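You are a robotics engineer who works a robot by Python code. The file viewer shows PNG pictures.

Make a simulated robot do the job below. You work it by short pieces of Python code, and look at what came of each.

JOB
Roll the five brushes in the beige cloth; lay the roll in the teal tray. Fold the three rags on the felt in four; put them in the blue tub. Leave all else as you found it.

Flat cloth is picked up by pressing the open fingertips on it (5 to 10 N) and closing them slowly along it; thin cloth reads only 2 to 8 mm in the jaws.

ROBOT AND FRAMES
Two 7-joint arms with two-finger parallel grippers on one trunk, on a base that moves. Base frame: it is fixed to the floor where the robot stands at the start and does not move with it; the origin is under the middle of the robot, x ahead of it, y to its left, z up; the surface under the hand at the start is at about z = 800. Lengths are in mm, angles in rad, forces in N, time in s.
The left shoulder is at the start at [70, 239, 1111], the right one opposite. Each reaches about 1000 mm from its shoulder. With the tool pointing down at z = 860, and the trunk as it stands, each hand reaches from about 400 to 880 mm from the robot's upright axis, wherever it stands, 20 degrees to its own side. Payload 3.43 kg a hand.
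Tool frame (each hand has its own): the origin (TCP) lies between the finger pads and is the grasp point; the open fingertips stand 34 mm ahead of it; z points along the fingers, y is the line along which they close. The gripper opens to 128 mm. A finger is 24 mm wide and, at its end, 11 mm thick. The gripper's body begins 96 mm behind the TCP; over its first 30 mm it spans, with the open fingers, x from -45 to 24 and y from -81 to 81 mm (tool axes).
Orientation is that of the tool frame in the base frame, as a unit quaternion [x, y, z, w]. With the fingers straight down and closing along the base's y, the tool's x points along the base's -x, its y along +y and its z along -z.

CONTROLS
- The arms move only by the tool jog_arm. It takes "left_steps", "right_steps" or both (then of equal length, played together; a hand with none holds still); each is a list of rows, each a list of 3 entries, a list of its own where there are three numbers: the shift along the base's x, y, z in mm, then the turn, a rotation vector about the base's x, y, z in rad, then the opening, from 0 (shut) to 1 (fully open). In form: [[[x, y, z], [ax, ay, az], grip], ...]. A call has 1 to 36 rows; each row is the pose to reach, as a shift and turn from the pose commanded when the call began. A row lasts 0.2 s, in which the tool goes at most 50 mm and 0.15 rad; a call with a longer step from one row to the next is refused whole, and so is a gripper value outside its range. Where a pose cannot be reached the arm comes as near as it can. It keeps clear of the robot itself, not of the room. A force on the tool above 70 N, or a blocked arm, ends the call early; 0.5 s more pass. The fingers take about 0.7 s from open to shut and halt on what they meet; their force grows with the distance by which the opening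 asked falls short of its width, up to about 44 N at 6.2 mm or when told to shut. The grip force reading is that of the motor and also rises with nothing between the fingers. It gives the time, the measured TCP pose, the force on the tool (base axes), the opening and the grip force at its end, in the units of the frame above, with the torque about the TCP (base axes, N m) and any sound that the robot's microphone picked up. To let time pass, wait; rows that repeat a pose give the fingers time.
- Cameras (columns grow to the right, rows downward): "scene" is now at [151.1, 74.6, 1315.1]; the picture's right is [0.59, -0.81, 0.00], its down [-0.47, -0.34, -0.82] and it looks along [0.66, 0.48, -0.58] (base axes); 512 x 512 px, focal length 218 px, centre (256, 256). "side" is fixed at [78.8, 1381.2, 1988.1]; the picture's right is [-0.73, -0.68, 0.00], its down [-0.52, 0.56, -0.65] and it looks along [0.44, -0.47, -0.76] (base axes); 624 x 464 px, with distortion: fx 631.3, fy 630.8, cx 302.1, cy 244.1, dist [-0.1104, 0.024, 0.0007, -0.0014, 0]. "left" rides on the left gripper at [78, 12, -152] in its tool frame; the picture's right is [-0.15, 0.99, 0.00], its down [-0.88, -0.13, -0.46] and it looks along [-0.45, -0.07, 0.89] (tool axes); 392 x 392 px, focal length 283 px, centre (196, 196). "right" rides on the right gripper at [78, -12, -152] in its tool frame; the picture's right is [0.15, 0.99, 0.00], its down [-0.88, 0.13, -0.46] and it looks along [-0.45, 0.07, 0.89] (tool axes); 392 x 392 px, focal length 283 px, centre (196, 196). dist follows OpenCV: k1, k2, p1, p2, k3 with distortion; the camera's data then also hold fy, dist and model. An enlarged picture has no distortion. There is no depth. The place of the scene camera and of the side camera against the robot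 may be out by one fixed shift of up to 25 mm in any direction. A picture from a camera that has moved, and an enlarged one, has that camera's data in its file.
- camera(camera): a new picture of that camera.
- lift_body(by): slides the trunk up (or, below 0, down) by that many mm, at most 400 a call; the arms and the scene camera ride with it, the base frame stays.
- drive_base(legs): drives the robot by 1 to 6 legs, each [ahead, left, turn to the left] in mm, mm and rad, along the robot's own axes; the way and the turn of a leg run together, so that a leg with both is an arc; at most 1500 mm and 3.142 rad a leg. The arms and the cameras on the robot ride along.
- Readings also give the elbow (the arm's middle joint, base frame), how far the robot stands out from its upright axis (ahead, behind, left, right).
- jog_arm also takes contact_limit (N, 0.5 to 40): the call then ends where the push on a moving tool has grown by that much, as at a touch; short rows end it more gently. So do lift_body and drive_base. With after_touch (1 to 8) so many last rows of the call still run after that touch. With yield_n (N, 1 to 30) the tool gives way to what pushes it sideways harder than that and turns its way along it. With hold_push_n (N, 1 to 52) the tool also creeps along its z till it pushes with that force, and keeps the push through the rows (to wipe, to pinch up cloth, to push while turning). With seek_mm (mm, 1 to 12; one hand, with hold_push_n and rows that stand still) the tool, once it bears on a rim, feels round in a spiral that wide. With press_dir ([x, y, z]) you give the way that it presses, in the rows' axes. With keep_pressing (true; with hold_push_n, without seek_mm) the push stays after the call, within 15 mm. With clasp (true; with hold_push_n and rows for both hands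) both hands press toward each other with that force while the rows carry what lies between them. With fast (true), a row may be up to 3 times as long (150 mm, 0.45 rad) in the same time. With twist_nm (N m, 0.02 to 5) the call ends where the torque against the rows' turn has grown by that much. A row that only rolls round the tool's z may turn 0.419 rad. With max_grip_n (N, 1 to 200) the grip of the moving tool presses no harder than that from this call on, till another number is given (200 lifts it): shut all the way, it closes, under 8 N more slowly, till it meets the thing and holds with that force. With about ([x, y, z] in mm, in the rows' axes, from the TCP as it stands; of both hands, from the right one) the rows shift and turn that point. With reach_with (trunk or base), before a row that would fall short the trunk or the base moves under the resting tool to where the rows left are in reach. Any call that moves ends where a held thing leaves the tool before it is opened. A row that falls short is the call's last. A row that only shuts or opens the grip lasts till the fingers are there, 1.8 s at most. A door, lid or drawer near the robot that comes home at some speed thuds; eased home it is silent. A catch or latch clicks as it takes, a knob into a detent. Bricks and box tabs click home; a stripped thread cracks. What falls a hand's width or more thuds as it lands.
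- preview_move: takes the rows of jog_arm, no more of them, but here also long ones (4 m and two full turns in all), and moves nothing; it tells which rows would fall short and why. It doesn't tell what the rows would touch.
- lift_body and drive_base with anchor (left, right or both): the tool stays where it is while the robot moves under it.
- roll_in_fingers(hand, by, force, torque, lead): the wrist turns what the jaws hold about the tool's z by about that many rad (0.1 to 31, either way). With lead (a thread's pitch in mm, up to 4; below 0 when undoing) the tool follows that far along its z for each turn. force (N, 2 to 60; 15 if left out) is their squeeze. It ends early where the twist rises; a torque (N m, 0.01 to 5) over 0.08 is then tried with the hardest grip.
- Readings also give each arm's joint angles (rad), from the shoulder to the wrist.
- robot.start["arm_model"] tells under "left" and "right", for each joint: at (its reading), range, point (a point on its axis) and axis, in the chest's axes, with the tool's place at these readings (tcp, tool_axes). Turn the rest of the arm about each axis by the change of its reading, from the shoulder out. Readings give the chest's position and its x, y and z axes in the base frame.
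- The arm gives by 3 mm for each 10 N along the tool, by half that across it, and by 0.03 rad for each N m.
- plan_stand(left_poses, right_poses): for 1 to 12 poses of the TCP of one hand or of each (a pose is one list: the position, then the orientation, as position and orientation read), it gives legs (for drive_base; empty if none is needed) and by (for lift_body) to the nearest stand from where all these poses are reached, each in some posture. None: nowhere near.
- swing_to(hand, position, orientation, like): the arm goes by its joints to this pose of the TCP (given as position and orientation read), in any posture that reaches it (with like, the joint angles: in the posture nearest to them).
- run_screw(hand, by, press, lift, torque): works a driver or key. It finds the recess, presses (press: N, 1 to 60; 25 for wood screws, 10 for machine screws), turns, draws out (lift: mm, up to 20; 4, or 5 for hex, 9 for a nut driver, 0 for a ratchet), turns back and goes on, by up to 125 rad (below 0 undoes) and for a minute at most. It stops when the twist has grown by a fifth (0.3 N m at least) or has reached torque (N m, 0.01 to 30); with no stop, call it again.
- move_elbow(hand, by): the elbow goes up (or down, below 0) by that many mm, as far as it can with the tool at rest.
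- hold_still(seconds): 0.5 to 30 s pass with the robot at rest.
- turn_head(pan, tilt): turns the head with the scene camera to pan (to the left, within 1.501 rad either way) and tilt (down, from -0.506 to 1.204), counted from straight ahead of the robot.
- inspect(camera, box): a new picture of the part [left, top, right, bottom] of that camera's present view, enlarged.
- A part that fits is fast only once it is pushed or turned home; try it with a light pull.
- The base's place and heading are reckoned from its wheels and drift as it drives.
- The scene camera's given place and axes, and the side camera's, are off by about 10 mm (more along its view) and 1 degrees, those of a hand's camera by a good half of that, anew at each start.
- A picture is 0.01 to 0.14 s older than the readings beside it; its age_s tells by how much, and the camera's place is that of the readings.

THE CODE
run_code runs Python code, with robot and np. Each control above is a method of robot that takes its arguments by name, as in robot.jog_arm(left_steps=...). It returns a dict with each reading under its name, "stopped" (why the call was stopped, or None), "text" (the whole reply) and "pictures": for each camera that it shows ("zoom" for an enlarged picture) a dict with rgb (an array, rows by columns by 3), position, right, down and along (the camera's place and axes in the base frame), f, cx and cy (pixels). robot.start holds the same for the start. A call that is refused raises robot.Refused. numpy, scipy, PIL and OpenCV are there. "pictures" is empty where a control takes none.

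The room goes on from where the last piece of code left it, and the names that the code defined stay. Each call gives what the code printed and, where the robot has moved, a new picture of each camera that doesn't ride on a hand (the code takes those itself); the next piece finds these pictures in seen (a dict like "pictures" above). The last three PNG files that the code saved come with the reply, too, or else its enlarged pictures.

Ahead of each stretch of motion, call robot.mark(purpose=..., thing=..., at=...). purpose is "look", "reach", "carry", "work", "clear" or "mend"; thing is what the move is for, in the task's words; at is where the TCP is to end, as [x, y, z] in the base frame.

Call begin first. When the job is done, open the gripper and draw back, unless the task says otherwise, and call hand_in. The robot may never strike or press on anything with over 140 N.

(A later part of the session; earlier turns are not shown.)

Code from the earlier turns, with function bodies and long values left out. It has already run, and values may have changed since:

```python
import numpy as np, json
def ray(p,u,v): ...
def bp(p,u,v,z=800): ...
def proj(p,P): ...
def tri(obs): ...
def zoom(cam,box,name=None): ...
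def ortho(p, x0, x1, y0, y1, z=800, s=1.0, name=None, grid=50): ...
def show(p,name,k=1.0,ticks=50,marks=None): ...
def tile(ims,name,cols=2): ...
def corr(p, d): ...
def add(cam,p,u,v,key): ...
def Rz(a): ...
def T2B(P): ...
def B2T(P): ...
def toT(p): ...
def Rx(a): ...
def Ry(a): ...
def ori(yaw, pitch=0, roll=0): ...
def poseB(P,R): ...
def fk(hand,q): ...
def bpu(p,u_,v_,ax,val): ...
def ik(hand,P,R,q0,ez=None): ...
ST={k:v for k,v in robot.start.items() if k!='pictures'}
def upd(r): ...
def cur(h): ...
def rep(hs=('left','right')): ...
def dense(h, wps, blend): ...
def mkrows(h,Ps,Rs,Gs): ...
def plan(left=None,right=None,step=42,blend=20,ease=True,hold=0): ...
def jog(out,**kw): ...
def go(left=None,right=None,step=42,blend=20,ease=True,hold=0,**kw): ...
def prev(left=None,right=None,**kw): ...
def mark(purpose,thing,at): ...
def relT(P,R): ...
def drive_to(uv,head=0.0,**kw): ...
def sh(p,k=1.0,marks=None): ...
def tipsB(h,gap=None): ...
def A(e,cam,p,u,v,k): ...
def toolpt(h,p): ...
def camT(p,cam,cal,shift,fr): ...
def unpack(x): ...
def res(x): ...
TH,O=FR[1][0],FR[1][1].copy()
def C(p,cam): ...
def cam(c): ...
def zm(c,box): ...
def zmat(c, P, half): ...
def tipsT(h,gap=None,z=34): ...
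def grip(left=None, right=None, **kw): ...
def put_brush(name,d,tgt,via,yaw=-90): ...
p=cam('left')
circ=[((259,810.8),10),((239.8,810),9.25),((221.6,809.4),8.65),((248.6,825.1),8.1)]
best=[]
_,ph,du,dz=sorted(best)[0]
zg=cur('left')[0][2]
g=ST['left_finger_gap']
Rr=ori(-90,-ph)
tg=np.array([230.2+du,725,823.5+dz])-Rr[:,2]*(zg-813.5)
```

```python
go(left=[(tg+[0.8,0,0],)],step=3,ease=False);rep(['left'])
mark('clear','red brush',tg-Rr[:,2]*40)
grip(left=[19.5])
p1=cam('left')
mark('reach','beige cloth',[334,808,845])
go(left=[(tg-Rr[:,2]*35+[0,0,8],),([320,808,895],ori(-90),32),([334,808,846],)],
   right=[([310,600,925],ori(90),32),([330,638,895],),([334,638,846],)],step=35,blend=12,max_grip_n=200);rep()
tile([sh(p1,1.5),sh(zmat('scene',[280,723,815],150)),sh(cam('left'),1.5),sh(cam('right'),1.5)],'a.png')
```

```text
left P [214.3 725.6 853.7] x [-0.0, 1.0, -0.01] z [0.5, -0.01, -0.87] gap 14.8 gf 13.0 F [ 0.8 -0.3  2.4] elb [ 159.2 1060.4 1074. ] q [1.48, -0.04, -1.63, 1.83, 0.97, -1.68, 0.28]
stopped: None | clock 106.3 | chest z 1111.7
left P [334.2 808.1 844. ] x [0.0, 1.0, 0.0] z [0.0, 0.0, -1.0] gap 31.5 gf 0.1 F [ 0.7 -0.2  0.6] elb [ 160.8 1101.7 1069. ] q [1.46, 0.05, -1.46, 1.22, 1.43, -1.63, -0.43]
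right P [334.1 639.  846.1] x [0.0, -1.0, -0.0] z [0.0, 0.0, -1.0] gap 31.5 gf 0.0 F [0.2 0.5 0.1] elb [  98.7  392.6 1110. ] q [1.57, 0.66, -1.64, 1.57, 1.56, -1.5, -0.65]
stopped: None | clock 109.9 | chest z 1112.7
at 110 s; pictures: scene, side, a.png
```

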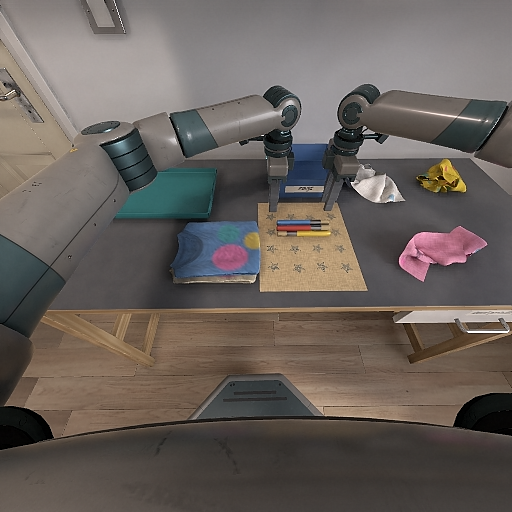

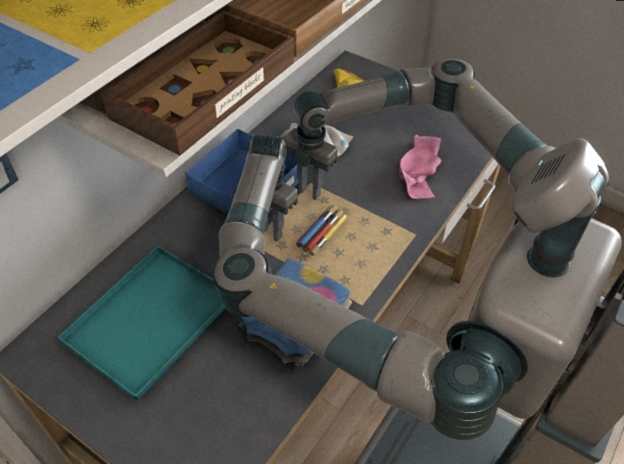

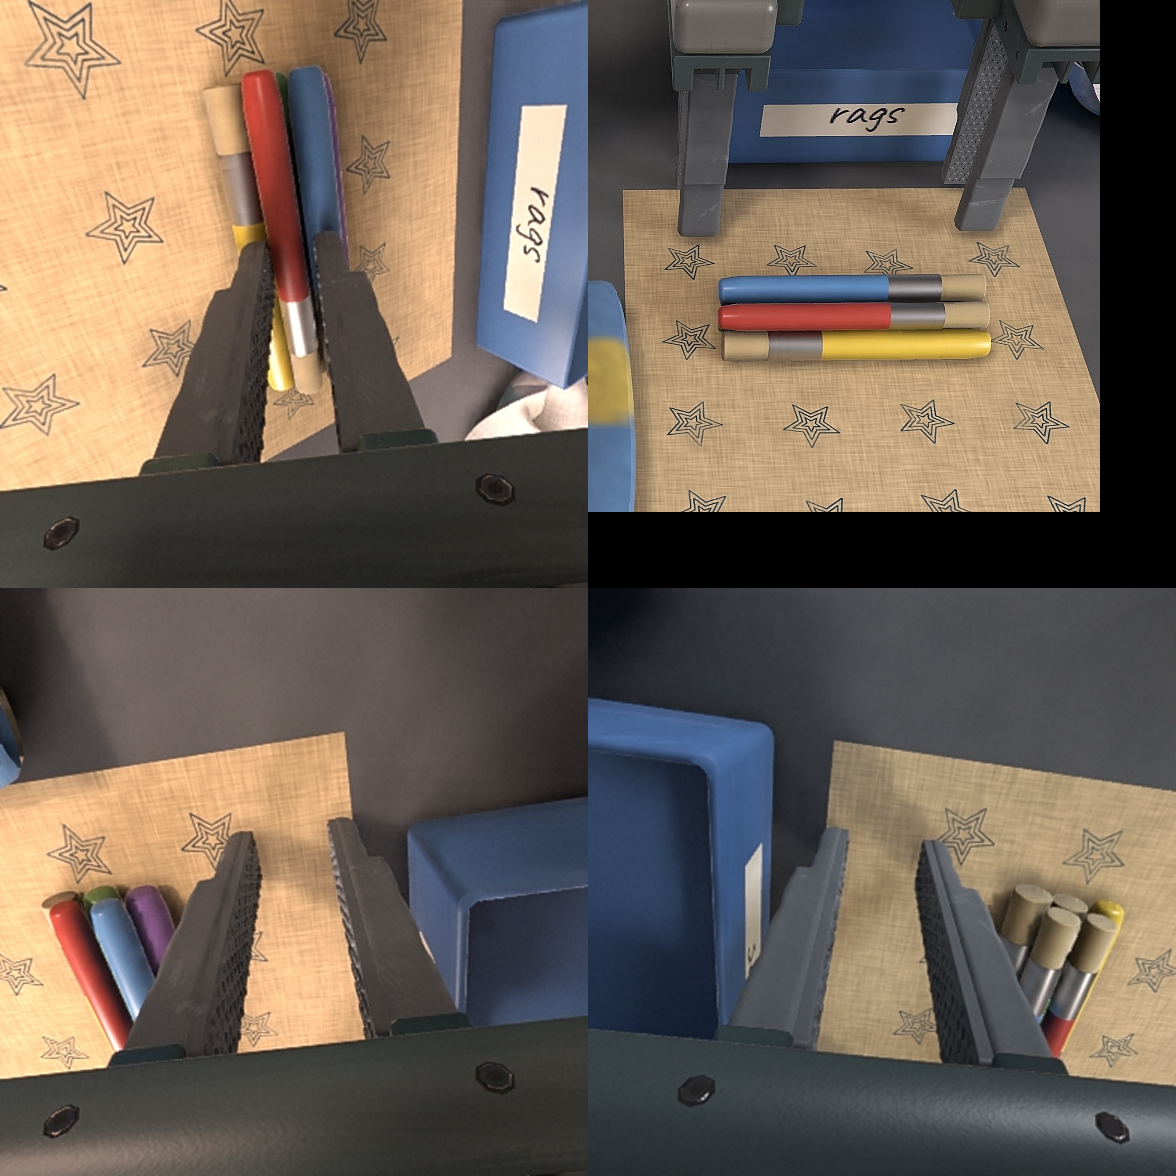

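```python
def pinch(hs,gap0,shift=None,push=7,pre=5,dg=4.5,**kw):
    # hs: hands; shift: dict hand -> total shift (table frame) while closing
    gaps=list(np.arange(gap0-dg,3,-dg))+[0];o={}
    for h in hs:
        s=Rz(TH)@np.array(shift[h],float) if shift and h in shift else np.zeros(3)
        o[h+'_steps']=[[[0,0,0],[0,0,0],gap0/128]]*pre+[[[float(x) for x in s*min(1,(gap0-g)/(gap0-3))],[0,0,0],float(g)/128] for g in gaps]+[[[float(x) for x in s],[0,0,0],0.0]]*2
    return jog(o,hold_push_n=push,**kw)
go(left=[([334,808,836],)],right=[([334,638,836],)],step=6,ease=False);rep()
mark('work','beige cloth',[319,808,834])
pinch(['left','right'],32,{'left':[-14.5,0,0],'right':[-14.5,0,0]});rep()
def look(P,half,name='a.png'):
    tile([sh(zmat('side',P,half)),sh(zmat('scene',P,half)),sh(cam('left'),1.4),sh(cam('right'),1.4)],name)
look([300,723,815],150)
```

```text
left P [334.6 807.2 836.5] x [0.0, 1.0, 0.0] z [0.0, 0.0, -1.0] gap 31.5 gf 0.1 F [ 0.7 -0.2  0. ] elb [ 160.6 1100.7 1064. ] q [1.45, 0.05, -1.46, 1.22, 1.42, -1.62, -0.43]
right P [334.1 637.9 836.4] x [0.0, -1.0, -0.0] z [0.0, 0.0, -1.0] gap 31.5 gf 0.0 F [0.4 0.4 0.3] elb [  98.7  392.6 1104. ] q [1.55, 0.66, -1.64, 1.57, 1.55, -1.49, -0.66]
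stopped: None | clock 110.8 | chest z 1112.7
left P [321.5 807.7 835.3] x [0.0, 1.0, -0.0] z [0.0, -0.0, -1.0] gap 1.9 gf 8.0 F [ 6.  -0.7  7. ] elb [ 159.9 1108.9 1060. ] q [1.44, 0.07, -1.46, 1.28, 1.41, -1.62, -0.38]
right P [322.2 638.3 834.6] x [-0.0, -1.0, -0.0] z [0.01, 0.0, -1.0] gap 1.9 gf 16.3 F [ 5.5 -0.1  7.4] elb [  93.4  384.3 1102. ] q [1.54, 0.69, -1.64, 1.62, 1.54, -1.48, -0.62]
stopped: None | clock 113.7 | chest z 1112.8
at 114 s; pictures: scene, side, a.png
```

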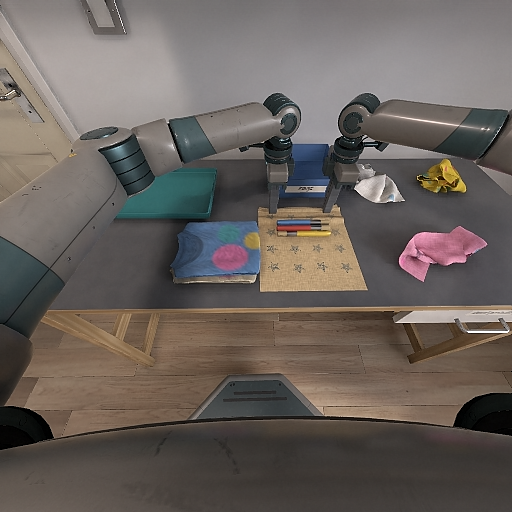

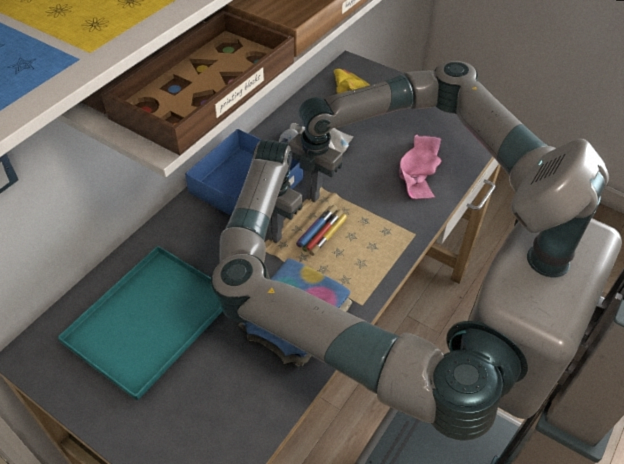

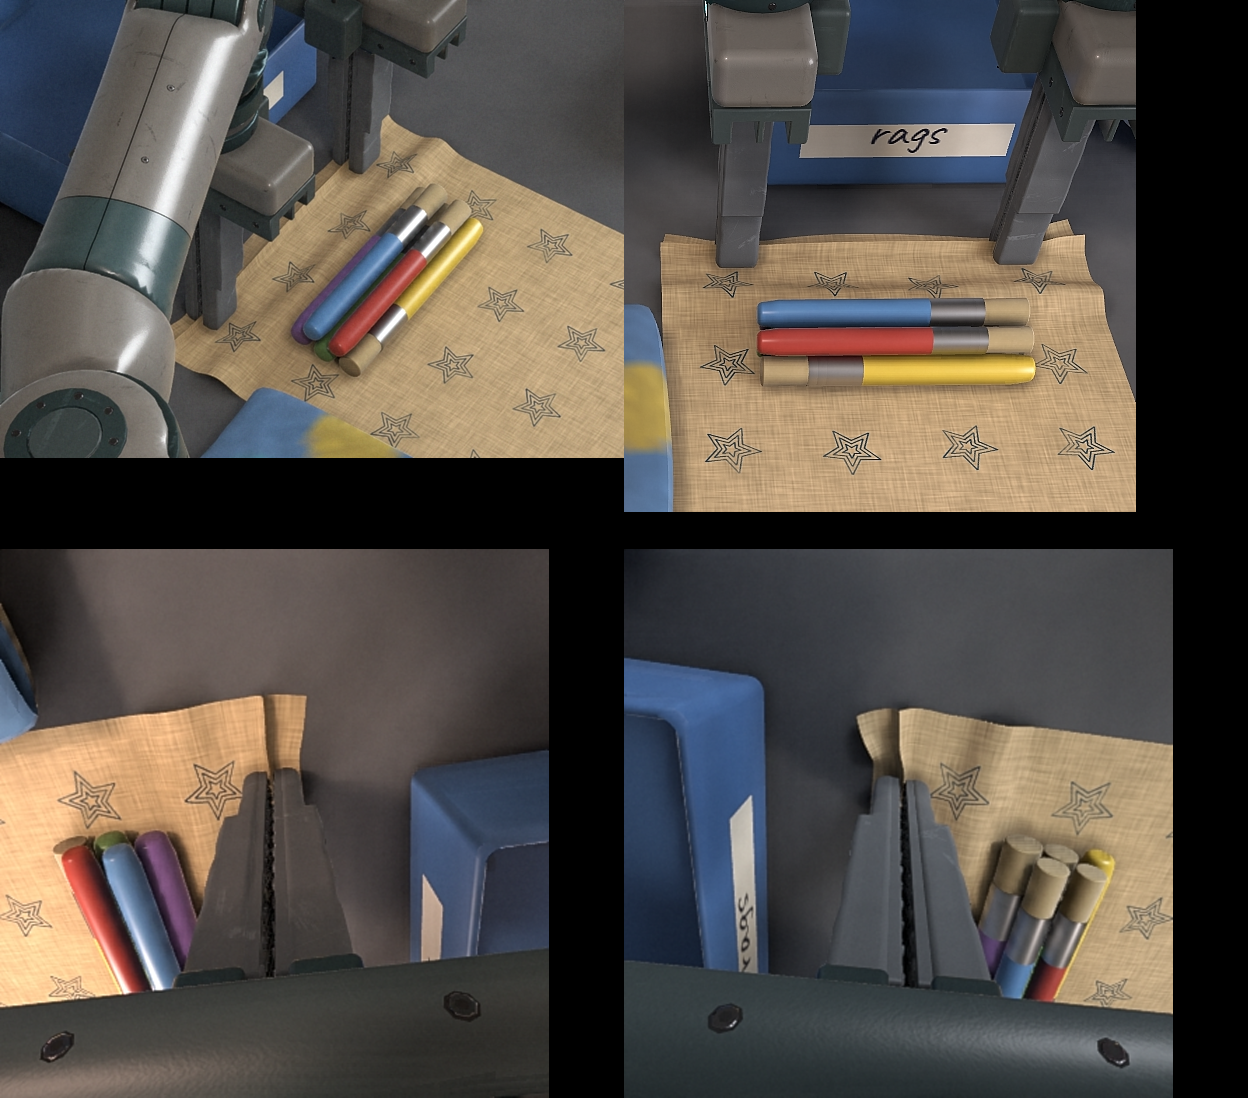

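```python
def tipw(u,v,z,yaw,pitch=0,roll=0,gap=None,off=(0,0,0)):
    R=ori(yaw,pitch,roll);return (np.array([u,v,z],float)-34*R[:,2]+off,R,gap)
path=[(319,812,-3),(311,829,-10),(293,847,-20),(271,854,-30)]
Lw=[tipw(u,808,z,-90,p_,off=(1.5,0,2)) for u,z,p_ in path];Rw=[tipw(u,638,z,90,p_,off=(1.5,0,2)) for u,z,p_ in path]
prev(left=Lw+[tipw(239,808,845,-90,-45)],right=Rw+[tipw(239,638,845,90,-45)])
mark('work','beige cloth',Lw[-1][0])
go(left=Lw,right=Rw,step=18,blend=8);rep()
look([260,723,825],150)
```

```text
8 rows: every row is in reach
left P [254.1 807.9 882.1] x [-0.0, 1.0, 0.0] z [0.49, 0.0, -0.87] gap 1.9 gf 8.4 F [ 1.6 -1.2  0.3] elb [ 159.9 1146.4 1085. ] q [1.5, 0.16, -1.56, 1.92, 0.99, -1.68, 0.14]
right P [252.5 637.6 882.2] x [-0.0, -1.0, -0.0] z [0.49, 0.0, -0.87] gap 1.9 gf 16.3 F [-1.2 -0.   0.5] elb [  34.8  315.7 1108. ] q [1.56, 0.9, -1.63, 2.26, 1.01, -1.43, -0.15]
stopped: None | clock 116.5 | chest z 1112.7
at 117 s; pictures: scene, side, a.png
```

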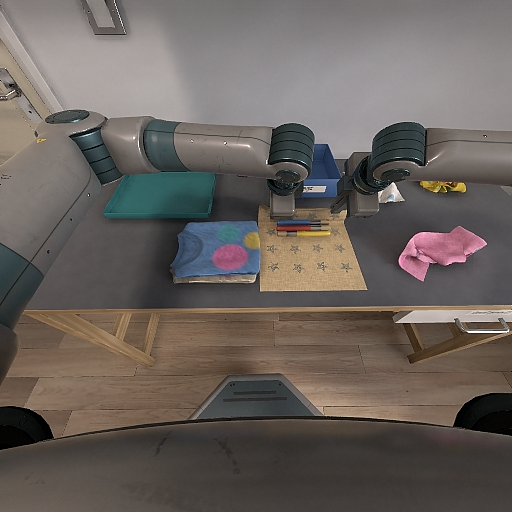

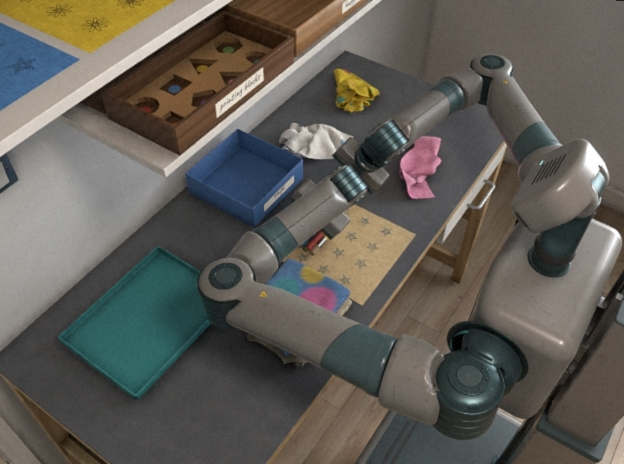

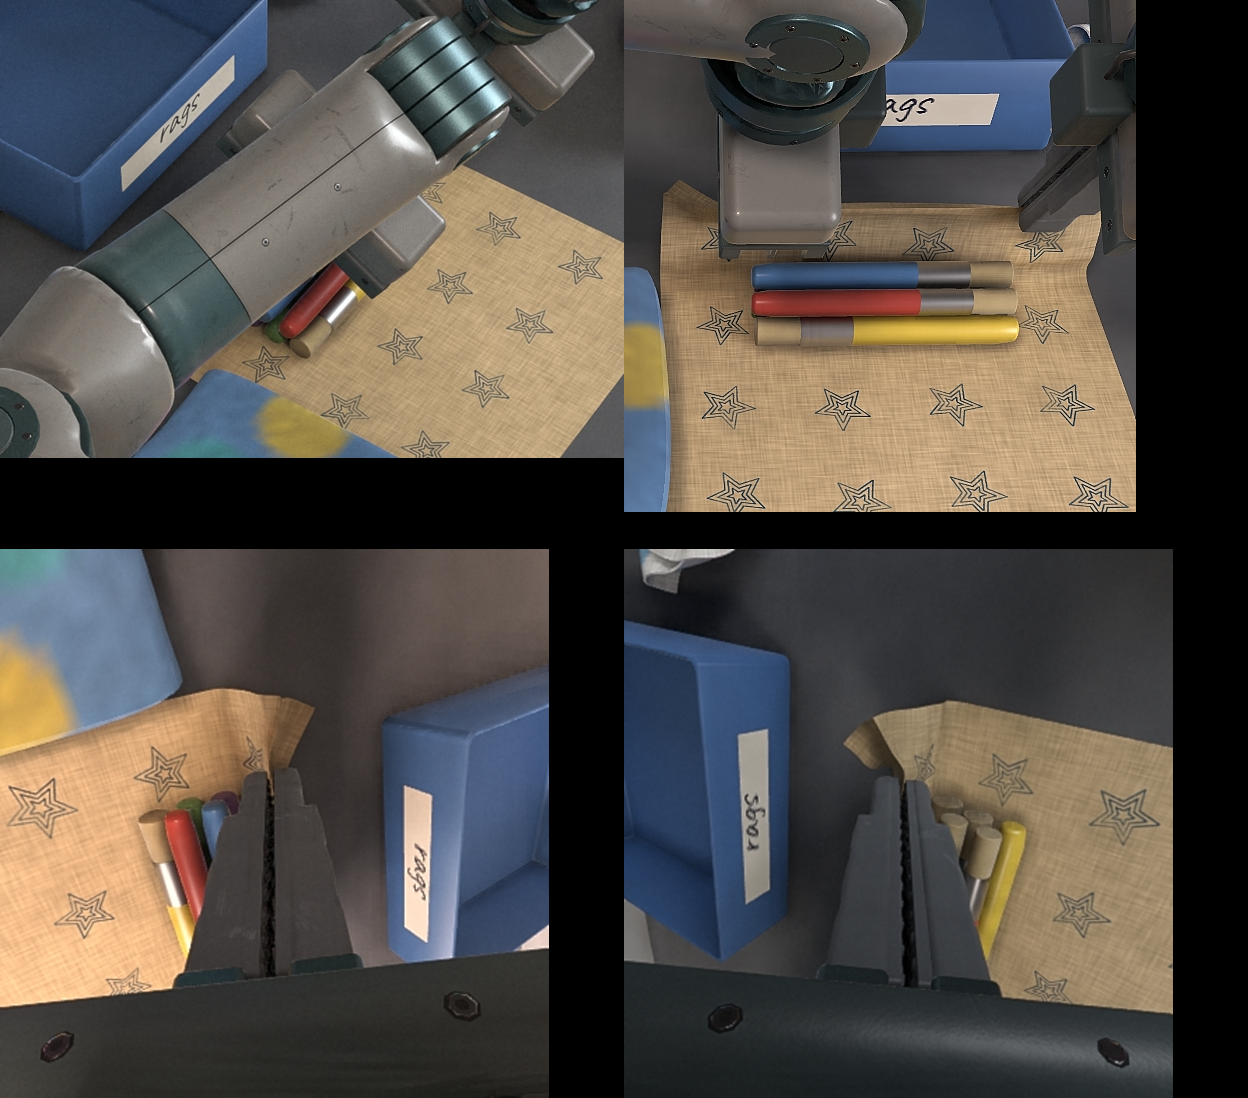

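```python
path=[(252,851,-38),(236,845,-45)]
Lw=[tipw(u,808,z,-90,p_) for u,z,p_ in path];Rw=[tipw(u,638,z,90,p_) for u,z,p_ in path]
mark('work','beige cloth',Lw[-1][0])
go(left=Lw,right=Rw,step=16,blend=8);rep()
tile([sh(zmat('side',[240,723,825],130)),sh(zmat('scene',[240,723,825],130)),sh(zmat('left',[245,835,820],70),1.4),sh(zmat('right',[245,610,820],70),1.4)],'a.png')
```

```text
left P [211.7 808.  869.1] x [0.0, 1.0, 0.0] z [0.71, -0.0, -0.71] gap 1.9 gf 8.8 F [ 2.4 -2.   1.1] elb [ 162.1 1122.7 1083. ] q [1.52, 0.1, -1.74, 2.14, 0.71, -1.8, 0.42]
right P [212.7 637.8 868.8] x [-0.0, -1.0, 0.0] z [0.71, -0.0, -0.71] gap 1.9 gf 16.0 F [-1.7 -0.4  1. ] elb [  19.7  304.  1074. ] q [1.45, 0.94, -1.72, 2.51, 0.54, -1.53, 0.08]
stopped: None | clock 118.5 | chest z 1111.7
at 118 s; pictures: scene, side, a.png
```

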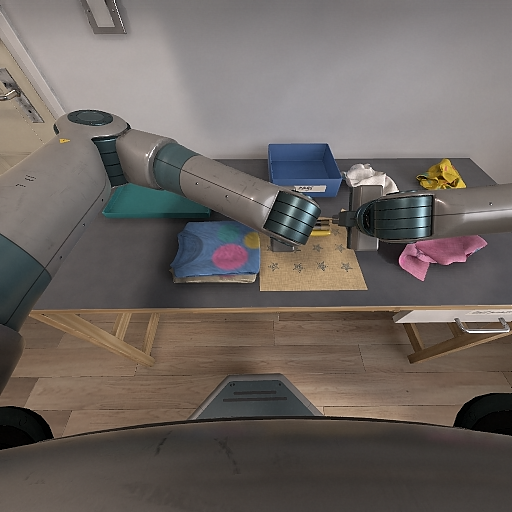

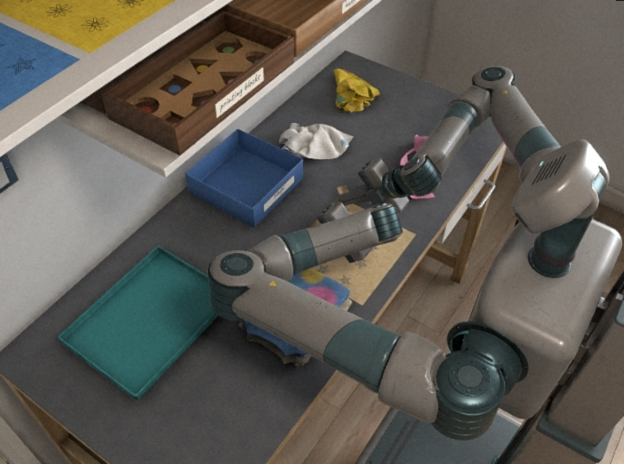

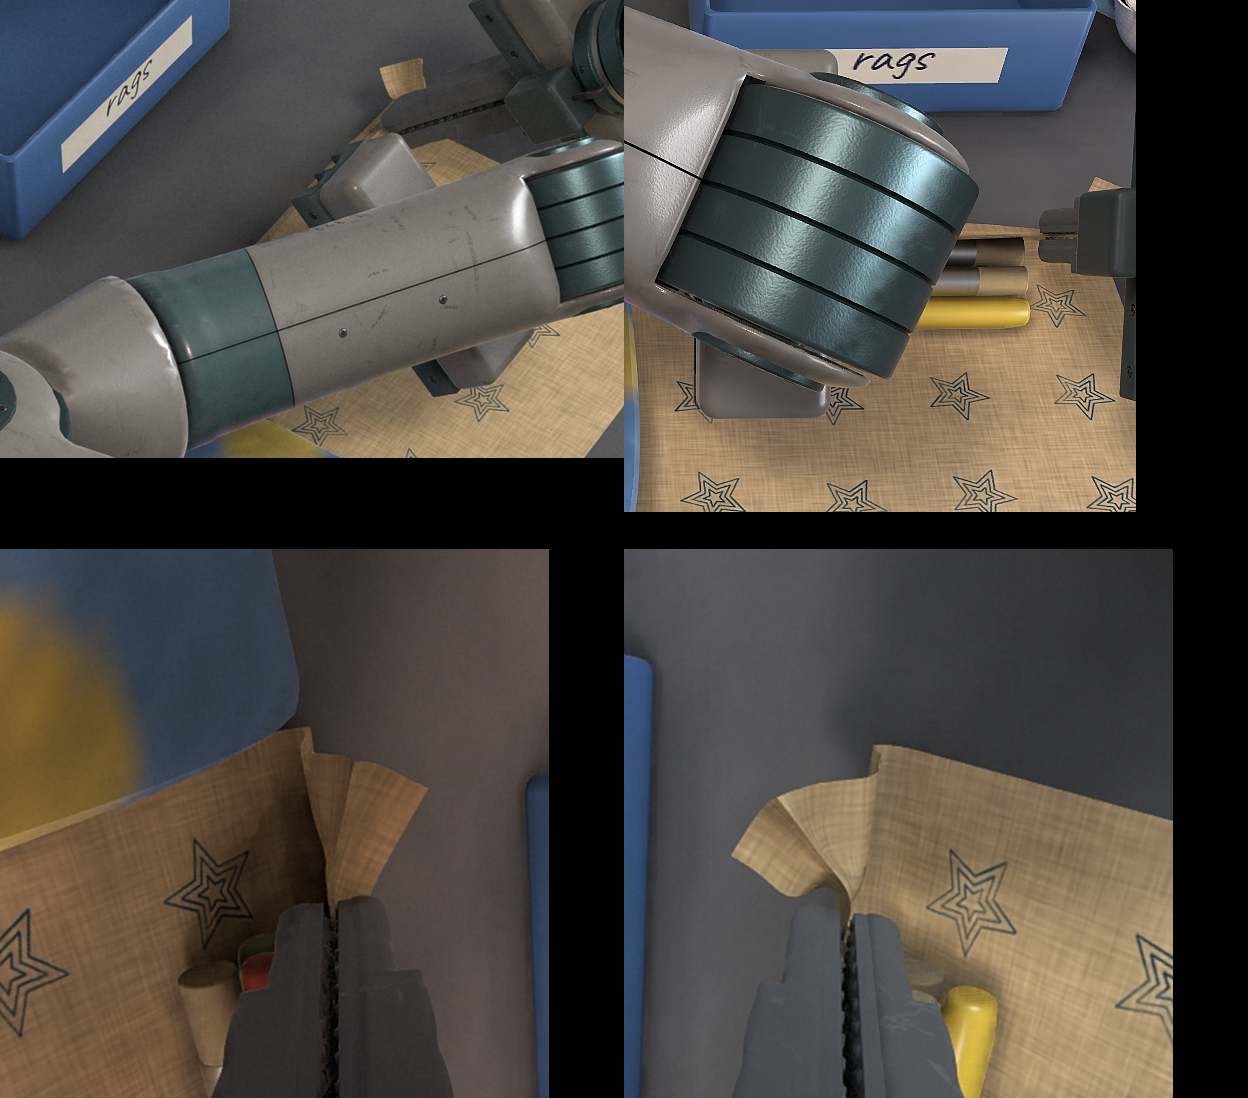

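```python
a=zmat('left',[245,835,820],70);b=zmat('right',[245,610,820],70)
print(bp(a,308/1.4,(728-549)/1.4,801),bp(b,(876-624)/1.4,(745-549)/1.4,801))
tile([ortho(cam('left'),150,330,760,900,801,3.5,None,10),ortho(cam('right'),150,330,550,690,801,3.5,None,10)],'a.png')
```

```text
[278.  852.5 801. ] [273.3 596.4 801. ]
at 118 s; pictures: a.png
```

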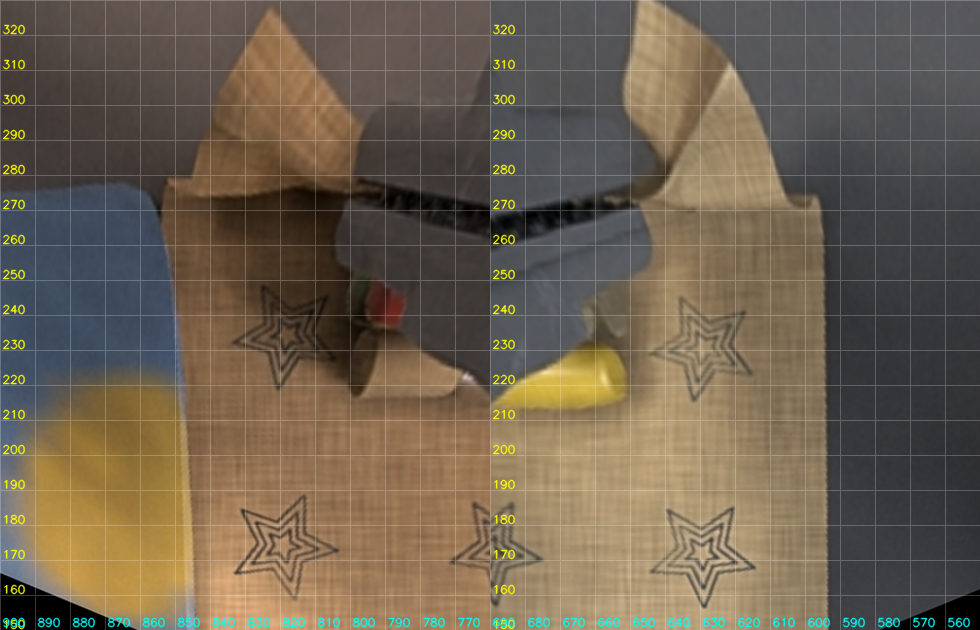

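```python
go(left=[tipw(229,808,841,-90,-40)],right=[tipw(229,638,841,90,-40)],step=12,ease=False);rep()
mark('clear','beige cloth',tipw(241,808,851,-90,-40)[0])
go(left=[tipw(241.5,808,852,-90,-40,gap=32)],right=[tipw(241.5,638,852,90,-40,gap=32)],step=7,ease=False,hold=1);rep()
tile([sh(zmat('side',[240,723,825],130)),sh(zmat('scene',[240,723,825],130)),sh(zmat('left',[245,825,820],70),1.4),sh(zmat('right',[245,620,820],70),1.4)],'a.png')
```

```text
left P [206.6 807.6 867.2] x [-0.0, 1.0, 0.0] z [0.64, 0.0, -0.76] gap 1.9 gf 8.7 F [ 1.4 -0.6  0.8] elb [ 161.6 1125.9 1081. ] q [1.51, 0.11, -1.7, 2.12, 0.8, -1.78, 0.39]
right P [206.5 638.  867. ] x [-0.0, -1.0, 0.0] z [0.64, -0.0, -0.77] gap 1.9 gf 16.6 F [-1.4 -0.2  0.6] elb [  20.8  304.8 1083. ] q [1.48, 0.94, -1.7, 2.49, 0.67, -1.52, 0.05]
stopped: None | clock 119.7 | chest z 1111.7
left P [220.  808.7 877.8] x [0.0, 1.0, -0.0] z [0.64, -0.0, -0.77] gap 31.9 gf 0.1 F [ 1.4 -0.4  1.5] elb [ 161.9 1133.9 1090. ] q [1.53, 0.13, -1.68, 2.09, 0.82, -1.75, 0.35]
right P [219.8 638.5 877.8] x [-0.0, -1.0, -0.0] z [0.64, 0.0, -0.77] gap 31.9 gf 0.0 F [-2.6 -0.3  0.5] elb [  23.   305.5 1090. ] q [1.5, 0.93, -1.68, 2.46, 0.72, -1.5, 0.02]
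stopped: None | clock 120.9 | chest z 1111.7
at 121 s; pictures: scene, side, a.png
```

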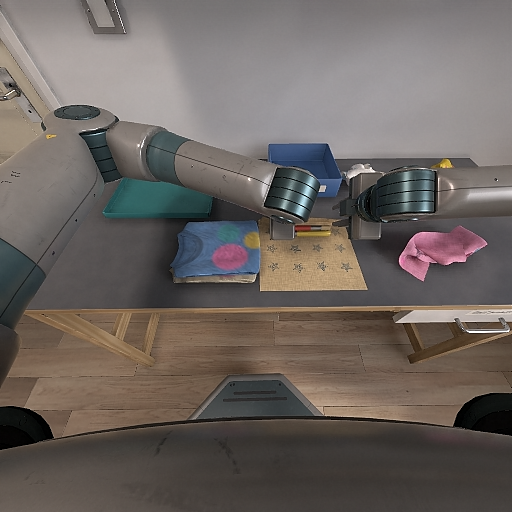

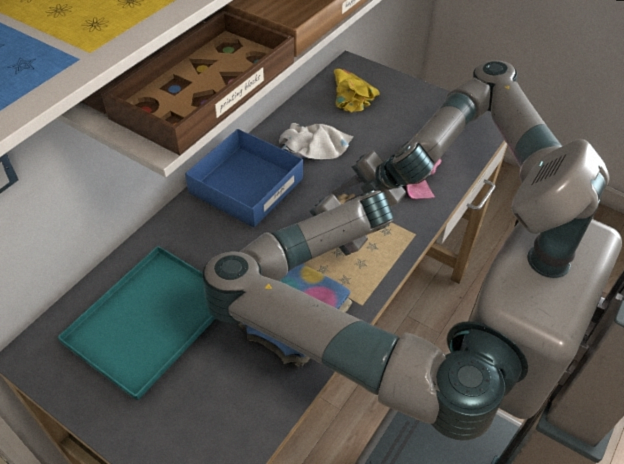

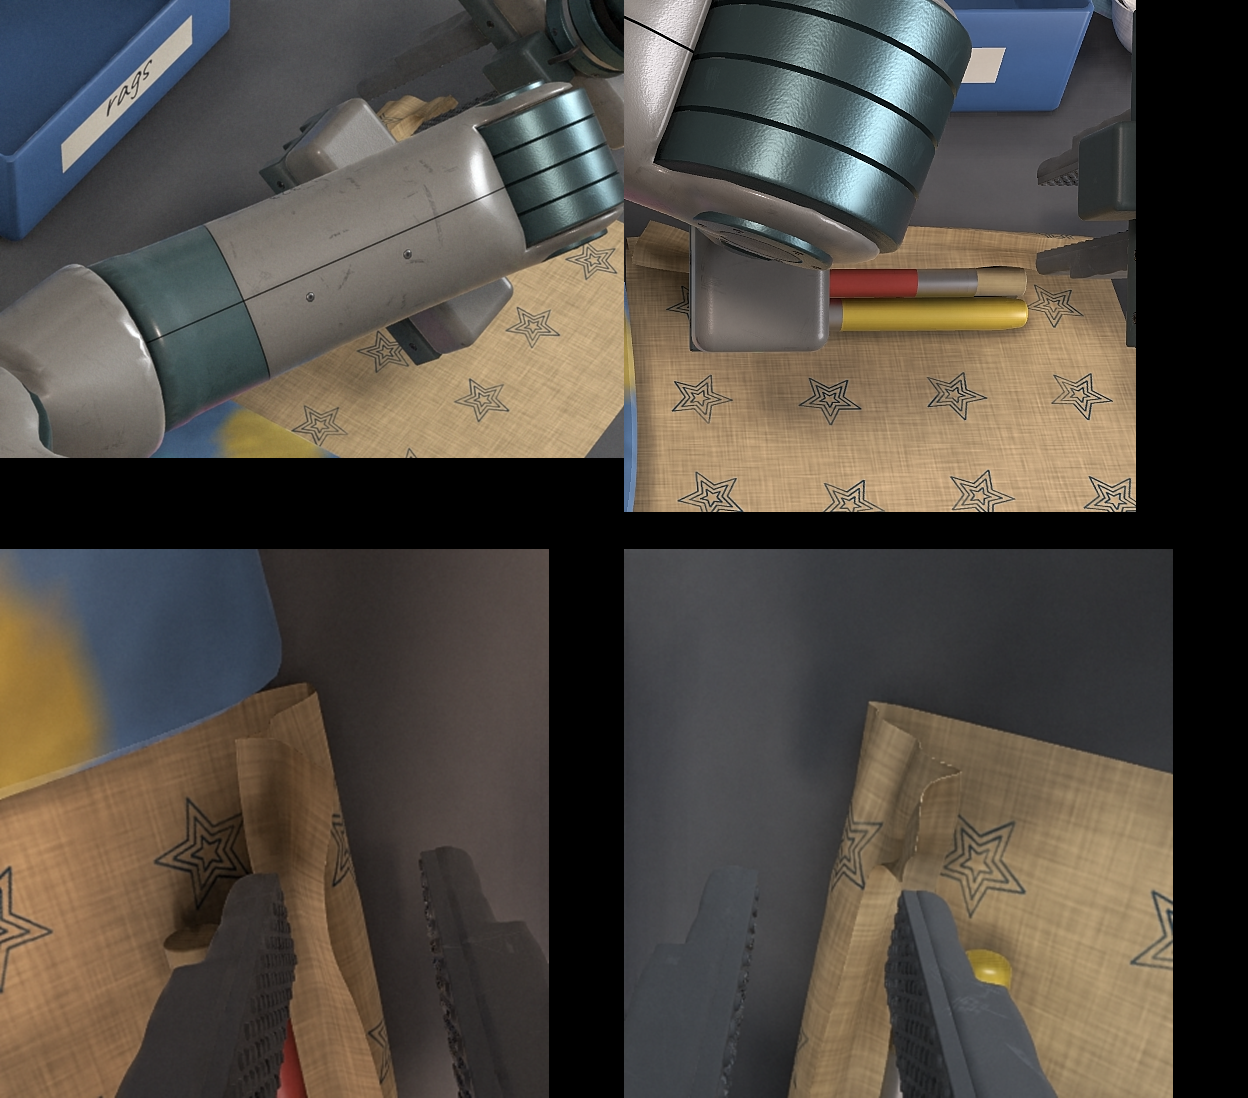

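```python
tile([sh(zmat('left',[245,810,825],45),1.6),sh(zmat('right',[245,635,825],45),1.6),sh(zmat('scene',[245,680,825],55),1.2),sh(zmat('scene',[245,830,825],45),1.2)],'a.png')
tile([sh(cam('left'),1.6),sh(cam('right'),1.6)],'b.png')
```

```text
at 121 s; pictures: a.png, b.png
```

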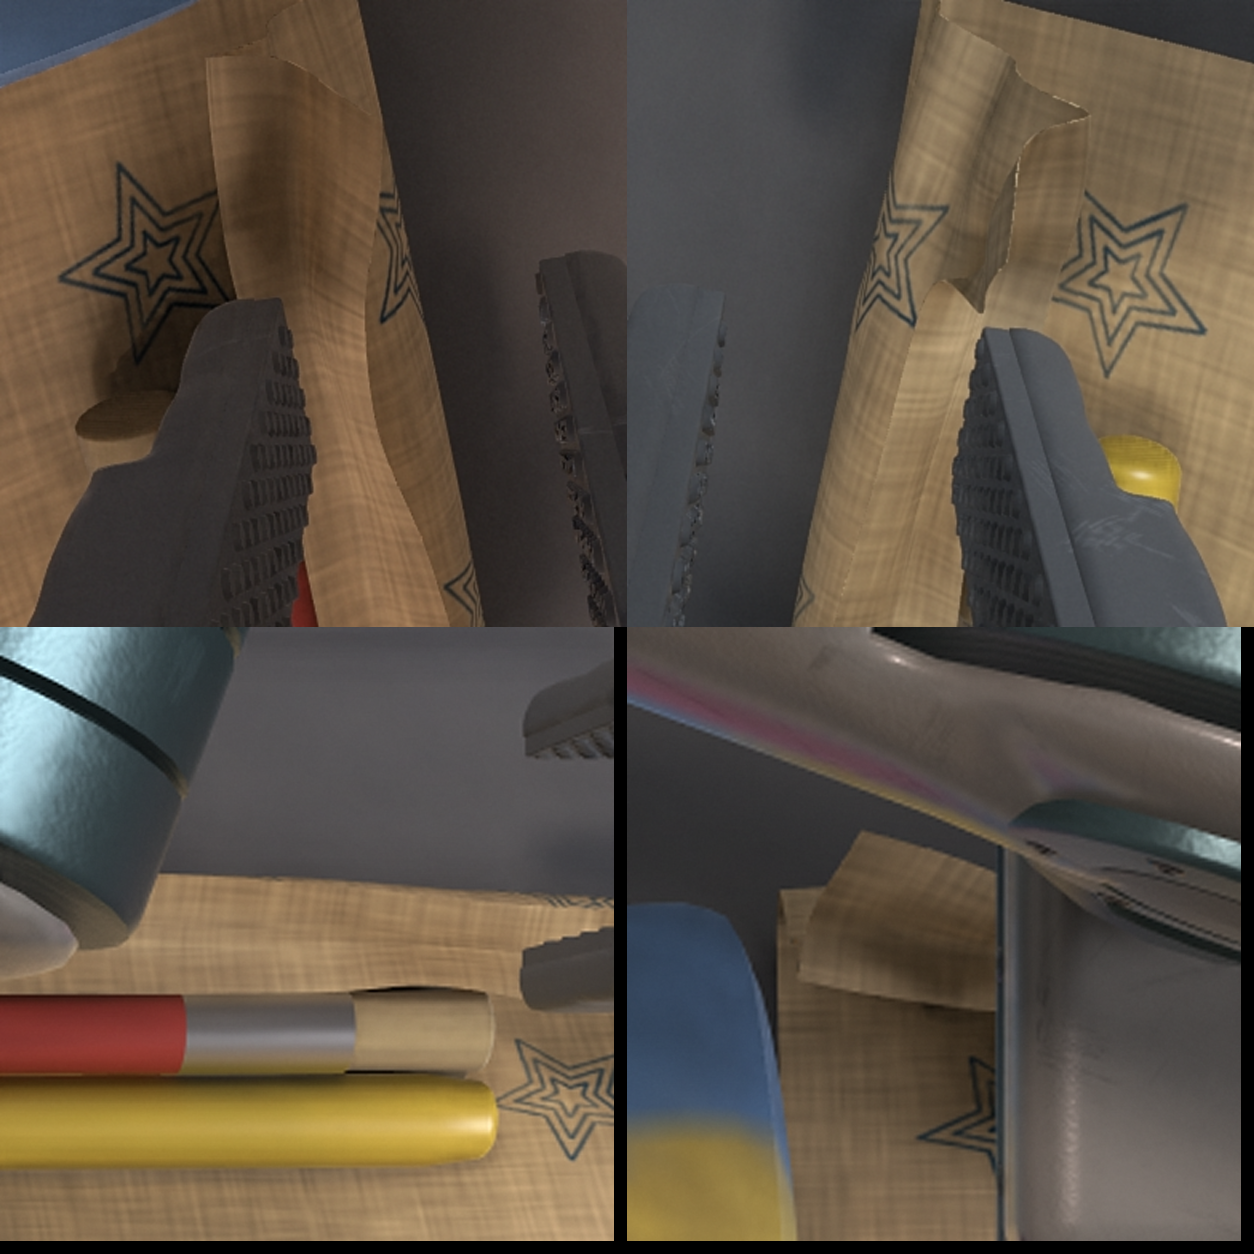

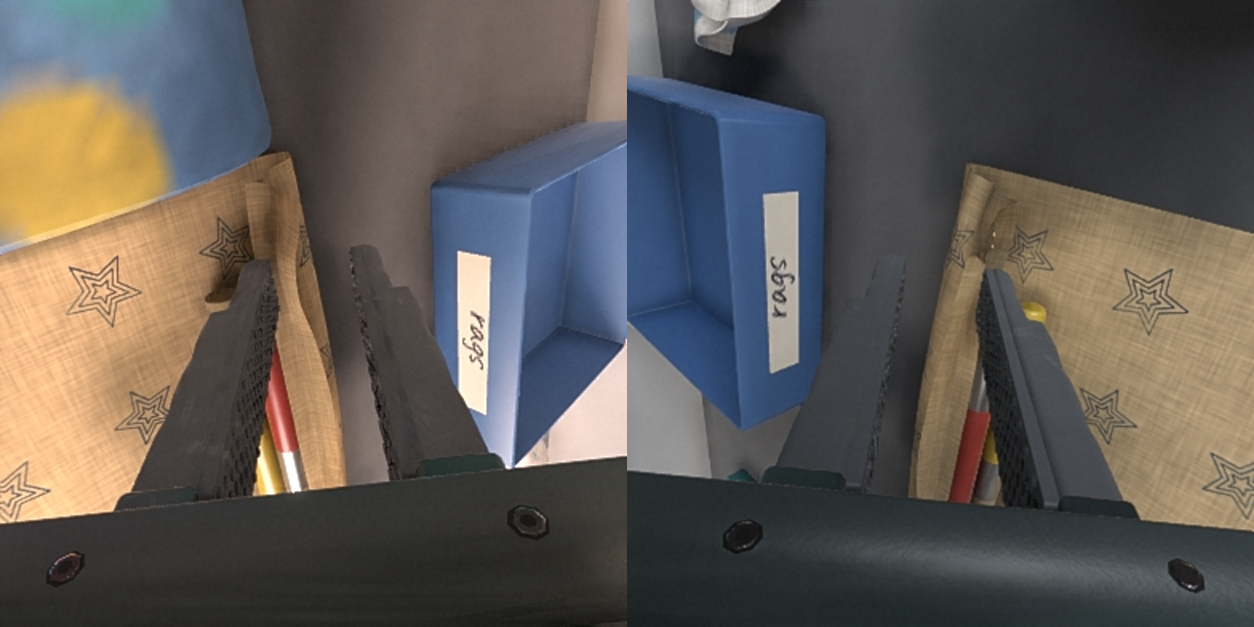

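```python
mark('clear','beige cloth',[235,815,905])
go(left=[tipw(236,810,868,-90,-30),tipw(240,815,872,-90,0,gap=24)],right=[tipw(236,636,868,90,-30),tipw(240,630,872,90,0,gap=24)],step=35,blend=8);rep()
za=zmat('left',[245,800,825],75);zb=zmat('right',[245,645,825],75);zc=zmat('scene',[245,723,825],140);zd=zmat('side',[245,723,825],130)
tile([sh(za,1.6),sh(zb,1.6),sh(zc,1.2),sh(zd)],'a.png')
```

```text
left P [239.7 814.2 906.2] x [-0.0, 1.0, 0.0] z [0.0, 0.0, -1.0] gap 22.8 gf 0.0 F [0.6 0.4 0.2] elb [ 161.2 1142.1 1097. ] q [1.52, 0.15, -1.42, 1.61, 1.53, -1.72, -0.12]
right P [239.9 629.8 906.2] x [0.0, -1.0, -0.0] z [0.0, 0.0, -1.0] gap 24.7 gf 0.1 F [-0.   0.6 -0.4] elb [  58.1  341.4 1140. ] q [1.66, 0.82, -1.61, 1.92, 1.64, -1.58, -0.45]
stopped: None | clock 123.3 | chest z 1111.1
at 123 s; pictures: scene, side, a.png
```

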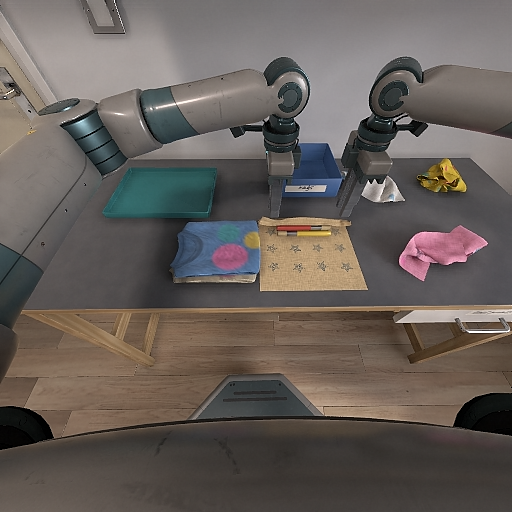

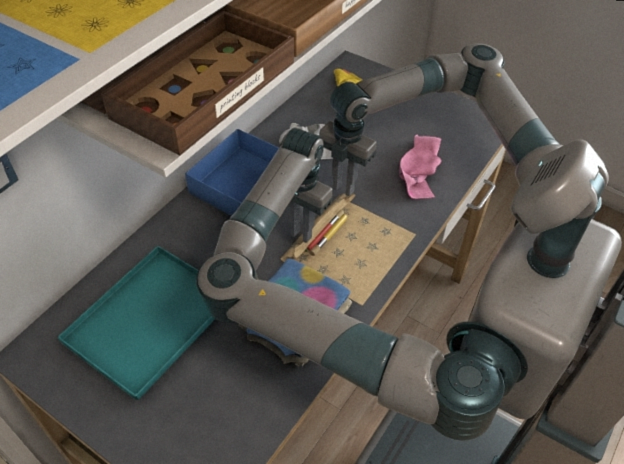

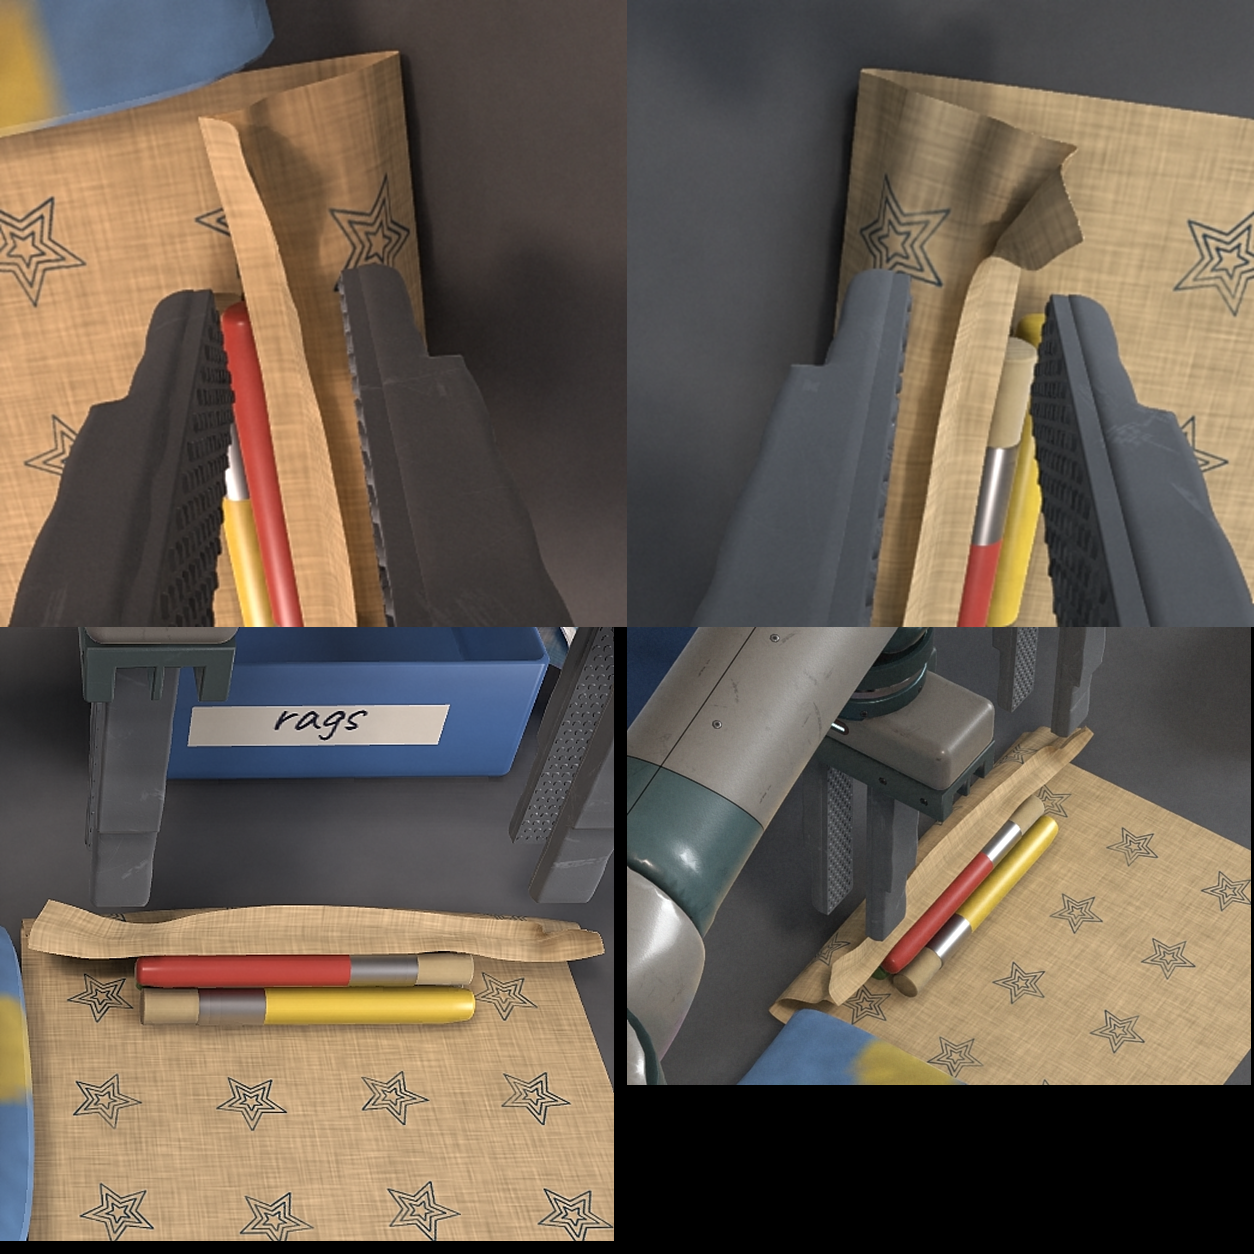

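```python
print('left corner',tri([(za,236/1.6,122/1.6),(zc,48/1.2,273/1.2),(zd,203,341)]))
print('left fold',tri([(za,200/1.6,118/1.6),(zc,28/1.2,320/1.2),(zd,211,378)]))
print('red handle end',tri([(za,236/1.6,312/1.6),(zc,138/1.2,345/1.2),(zd,264,339)]))
print('red bristle end',tri([(zb,(1019-627)/1.6,347/1.6),(zc,472/1.2,342/1.2),(zd,408,179)]))
# free edge in the middle: scene ray against planes, left camera ray against planes
for z in (838,844,850):
    print(z,bp(zc,300/1.2,279/1.2,z),bp(zb,(903-627)/1.6,620/1.6,z),bp(za,353/1.6,600/1.6,z))
path=[(272,868),(270,841),(226,840),(213,836),(208,828),(205,822),(185,835)]
Lw=[tipw(u,772,z,-90,0,-12,gap=0) for u,z in path];Rw=[tipw(u,674,z,90,0,12,gap=0) for u,z in path]
print(Lw[1][0],Rw[1][0]);prev(left=Lw,right=Rw,step=14,blend=3)
```

```text
left corner (array([235.9, 847.3, 856.6]), [np.float64(5.596026006988682), np.float64(4.333242582229606), np.float64(1.394704952251048)])
left fold (array([227.2, 851.3, 837.2]), [np.float64(0.21296046906182897), np.float64(0.1680346986047454), np.float64(0.29129670270062613)])
red handle end (array([225.9, 802.1, 821.9]), [np.float64(0.383376105905389), np.float64(0.16891979733783002), np.float64(0.2658253425890146)])
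red bristle end (array([225.6, 652.5, 821.3]), [np.float64(0.6271808142176012), np.float64(1.188692501715431), np.float64(1.2617844799154625)])
838 [250.6 728.5 838. ] [244.5 727.6 838. ] [244.8 724.8 838. ]
844 [244.4 730.4 844. ] [244.8 722.6 844. ] [244.9 729.5 844. ]
850 [238.2 732.3 850. ] [245.  717.6 850. ] [245.1 734.2 850. ]
[270.  779.1 874.3] [270.  666.9 874.3]
15 rows: every row is in reach
at 123 s; pictures: scene, side
```

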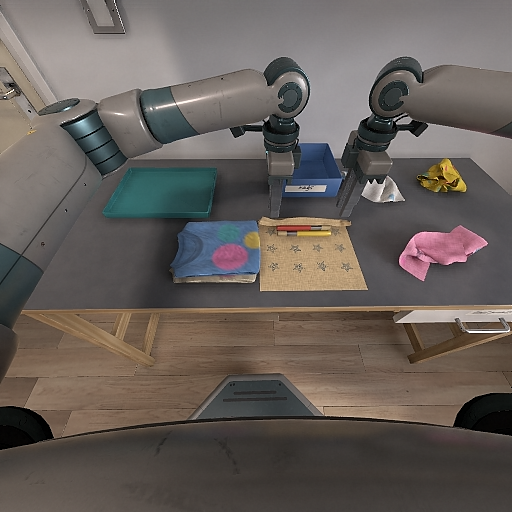

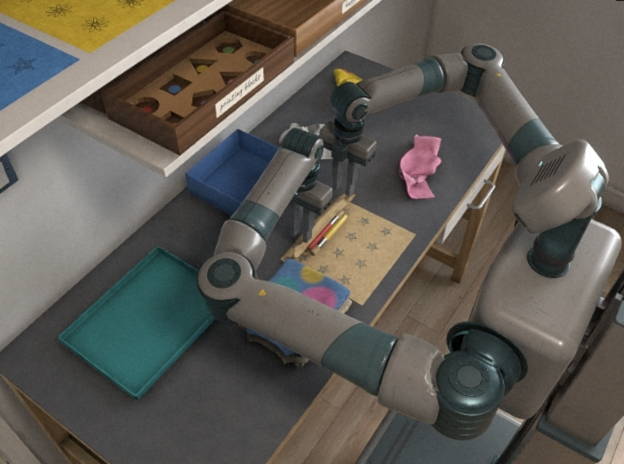

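```python
path=[(270,868),(269,839),(222,838.5),(209,834),(204,826),(201,821)]
Lw=[tipw(u,774,z,-90,0,-12,gap=0.5) for u,z in path];Rw=[tipw(u,674,z,90,0,12,gap=0.5) for u,z in path]
mark('work','beige cloth',Lw[-1][0])
go(left=Lw,right=Rw,step=12,blend=3);rep()
za=zmat('left',[235,790,825],85);zb=zmat('right',[235,655,825],85);zc=zmat('scene',[245,723,825],140);zd=zmat('side',[245,723,825],130)
tile([sh(za,1.6),sh(zb,1.6),sh(zc,1.2),sh(zd)],'a.png')
```

```text
left P [201.5 781.4 854.4] x [-0.0, 0.98, -0.21] z [-0.0, -0.21, -0.98] gap 0.0 gf 34.2 F [ 0.8 -0.1  0.9] elb [ 152.5 1163.8 1038. ] q [1.38, 0.2, -1.4, 1.77, 1.42, -1.52, -0.04]
right P [201.1 667.3 854.3] x [0.0, -0.98, -0.2] z [-0.0, 0.2, -0.98] gap 0.0 gf 34.1 F [0.5 0.4 0.2] elb [  40.8  321.9 1097. ] q [1.52, 0.88, -1.58, 2.05, 1.6, -1.36, -0.39]
stopped: None | clock 127.1 | chest z 1111.4
at 127 s; pictures: scene, side, a.png
```

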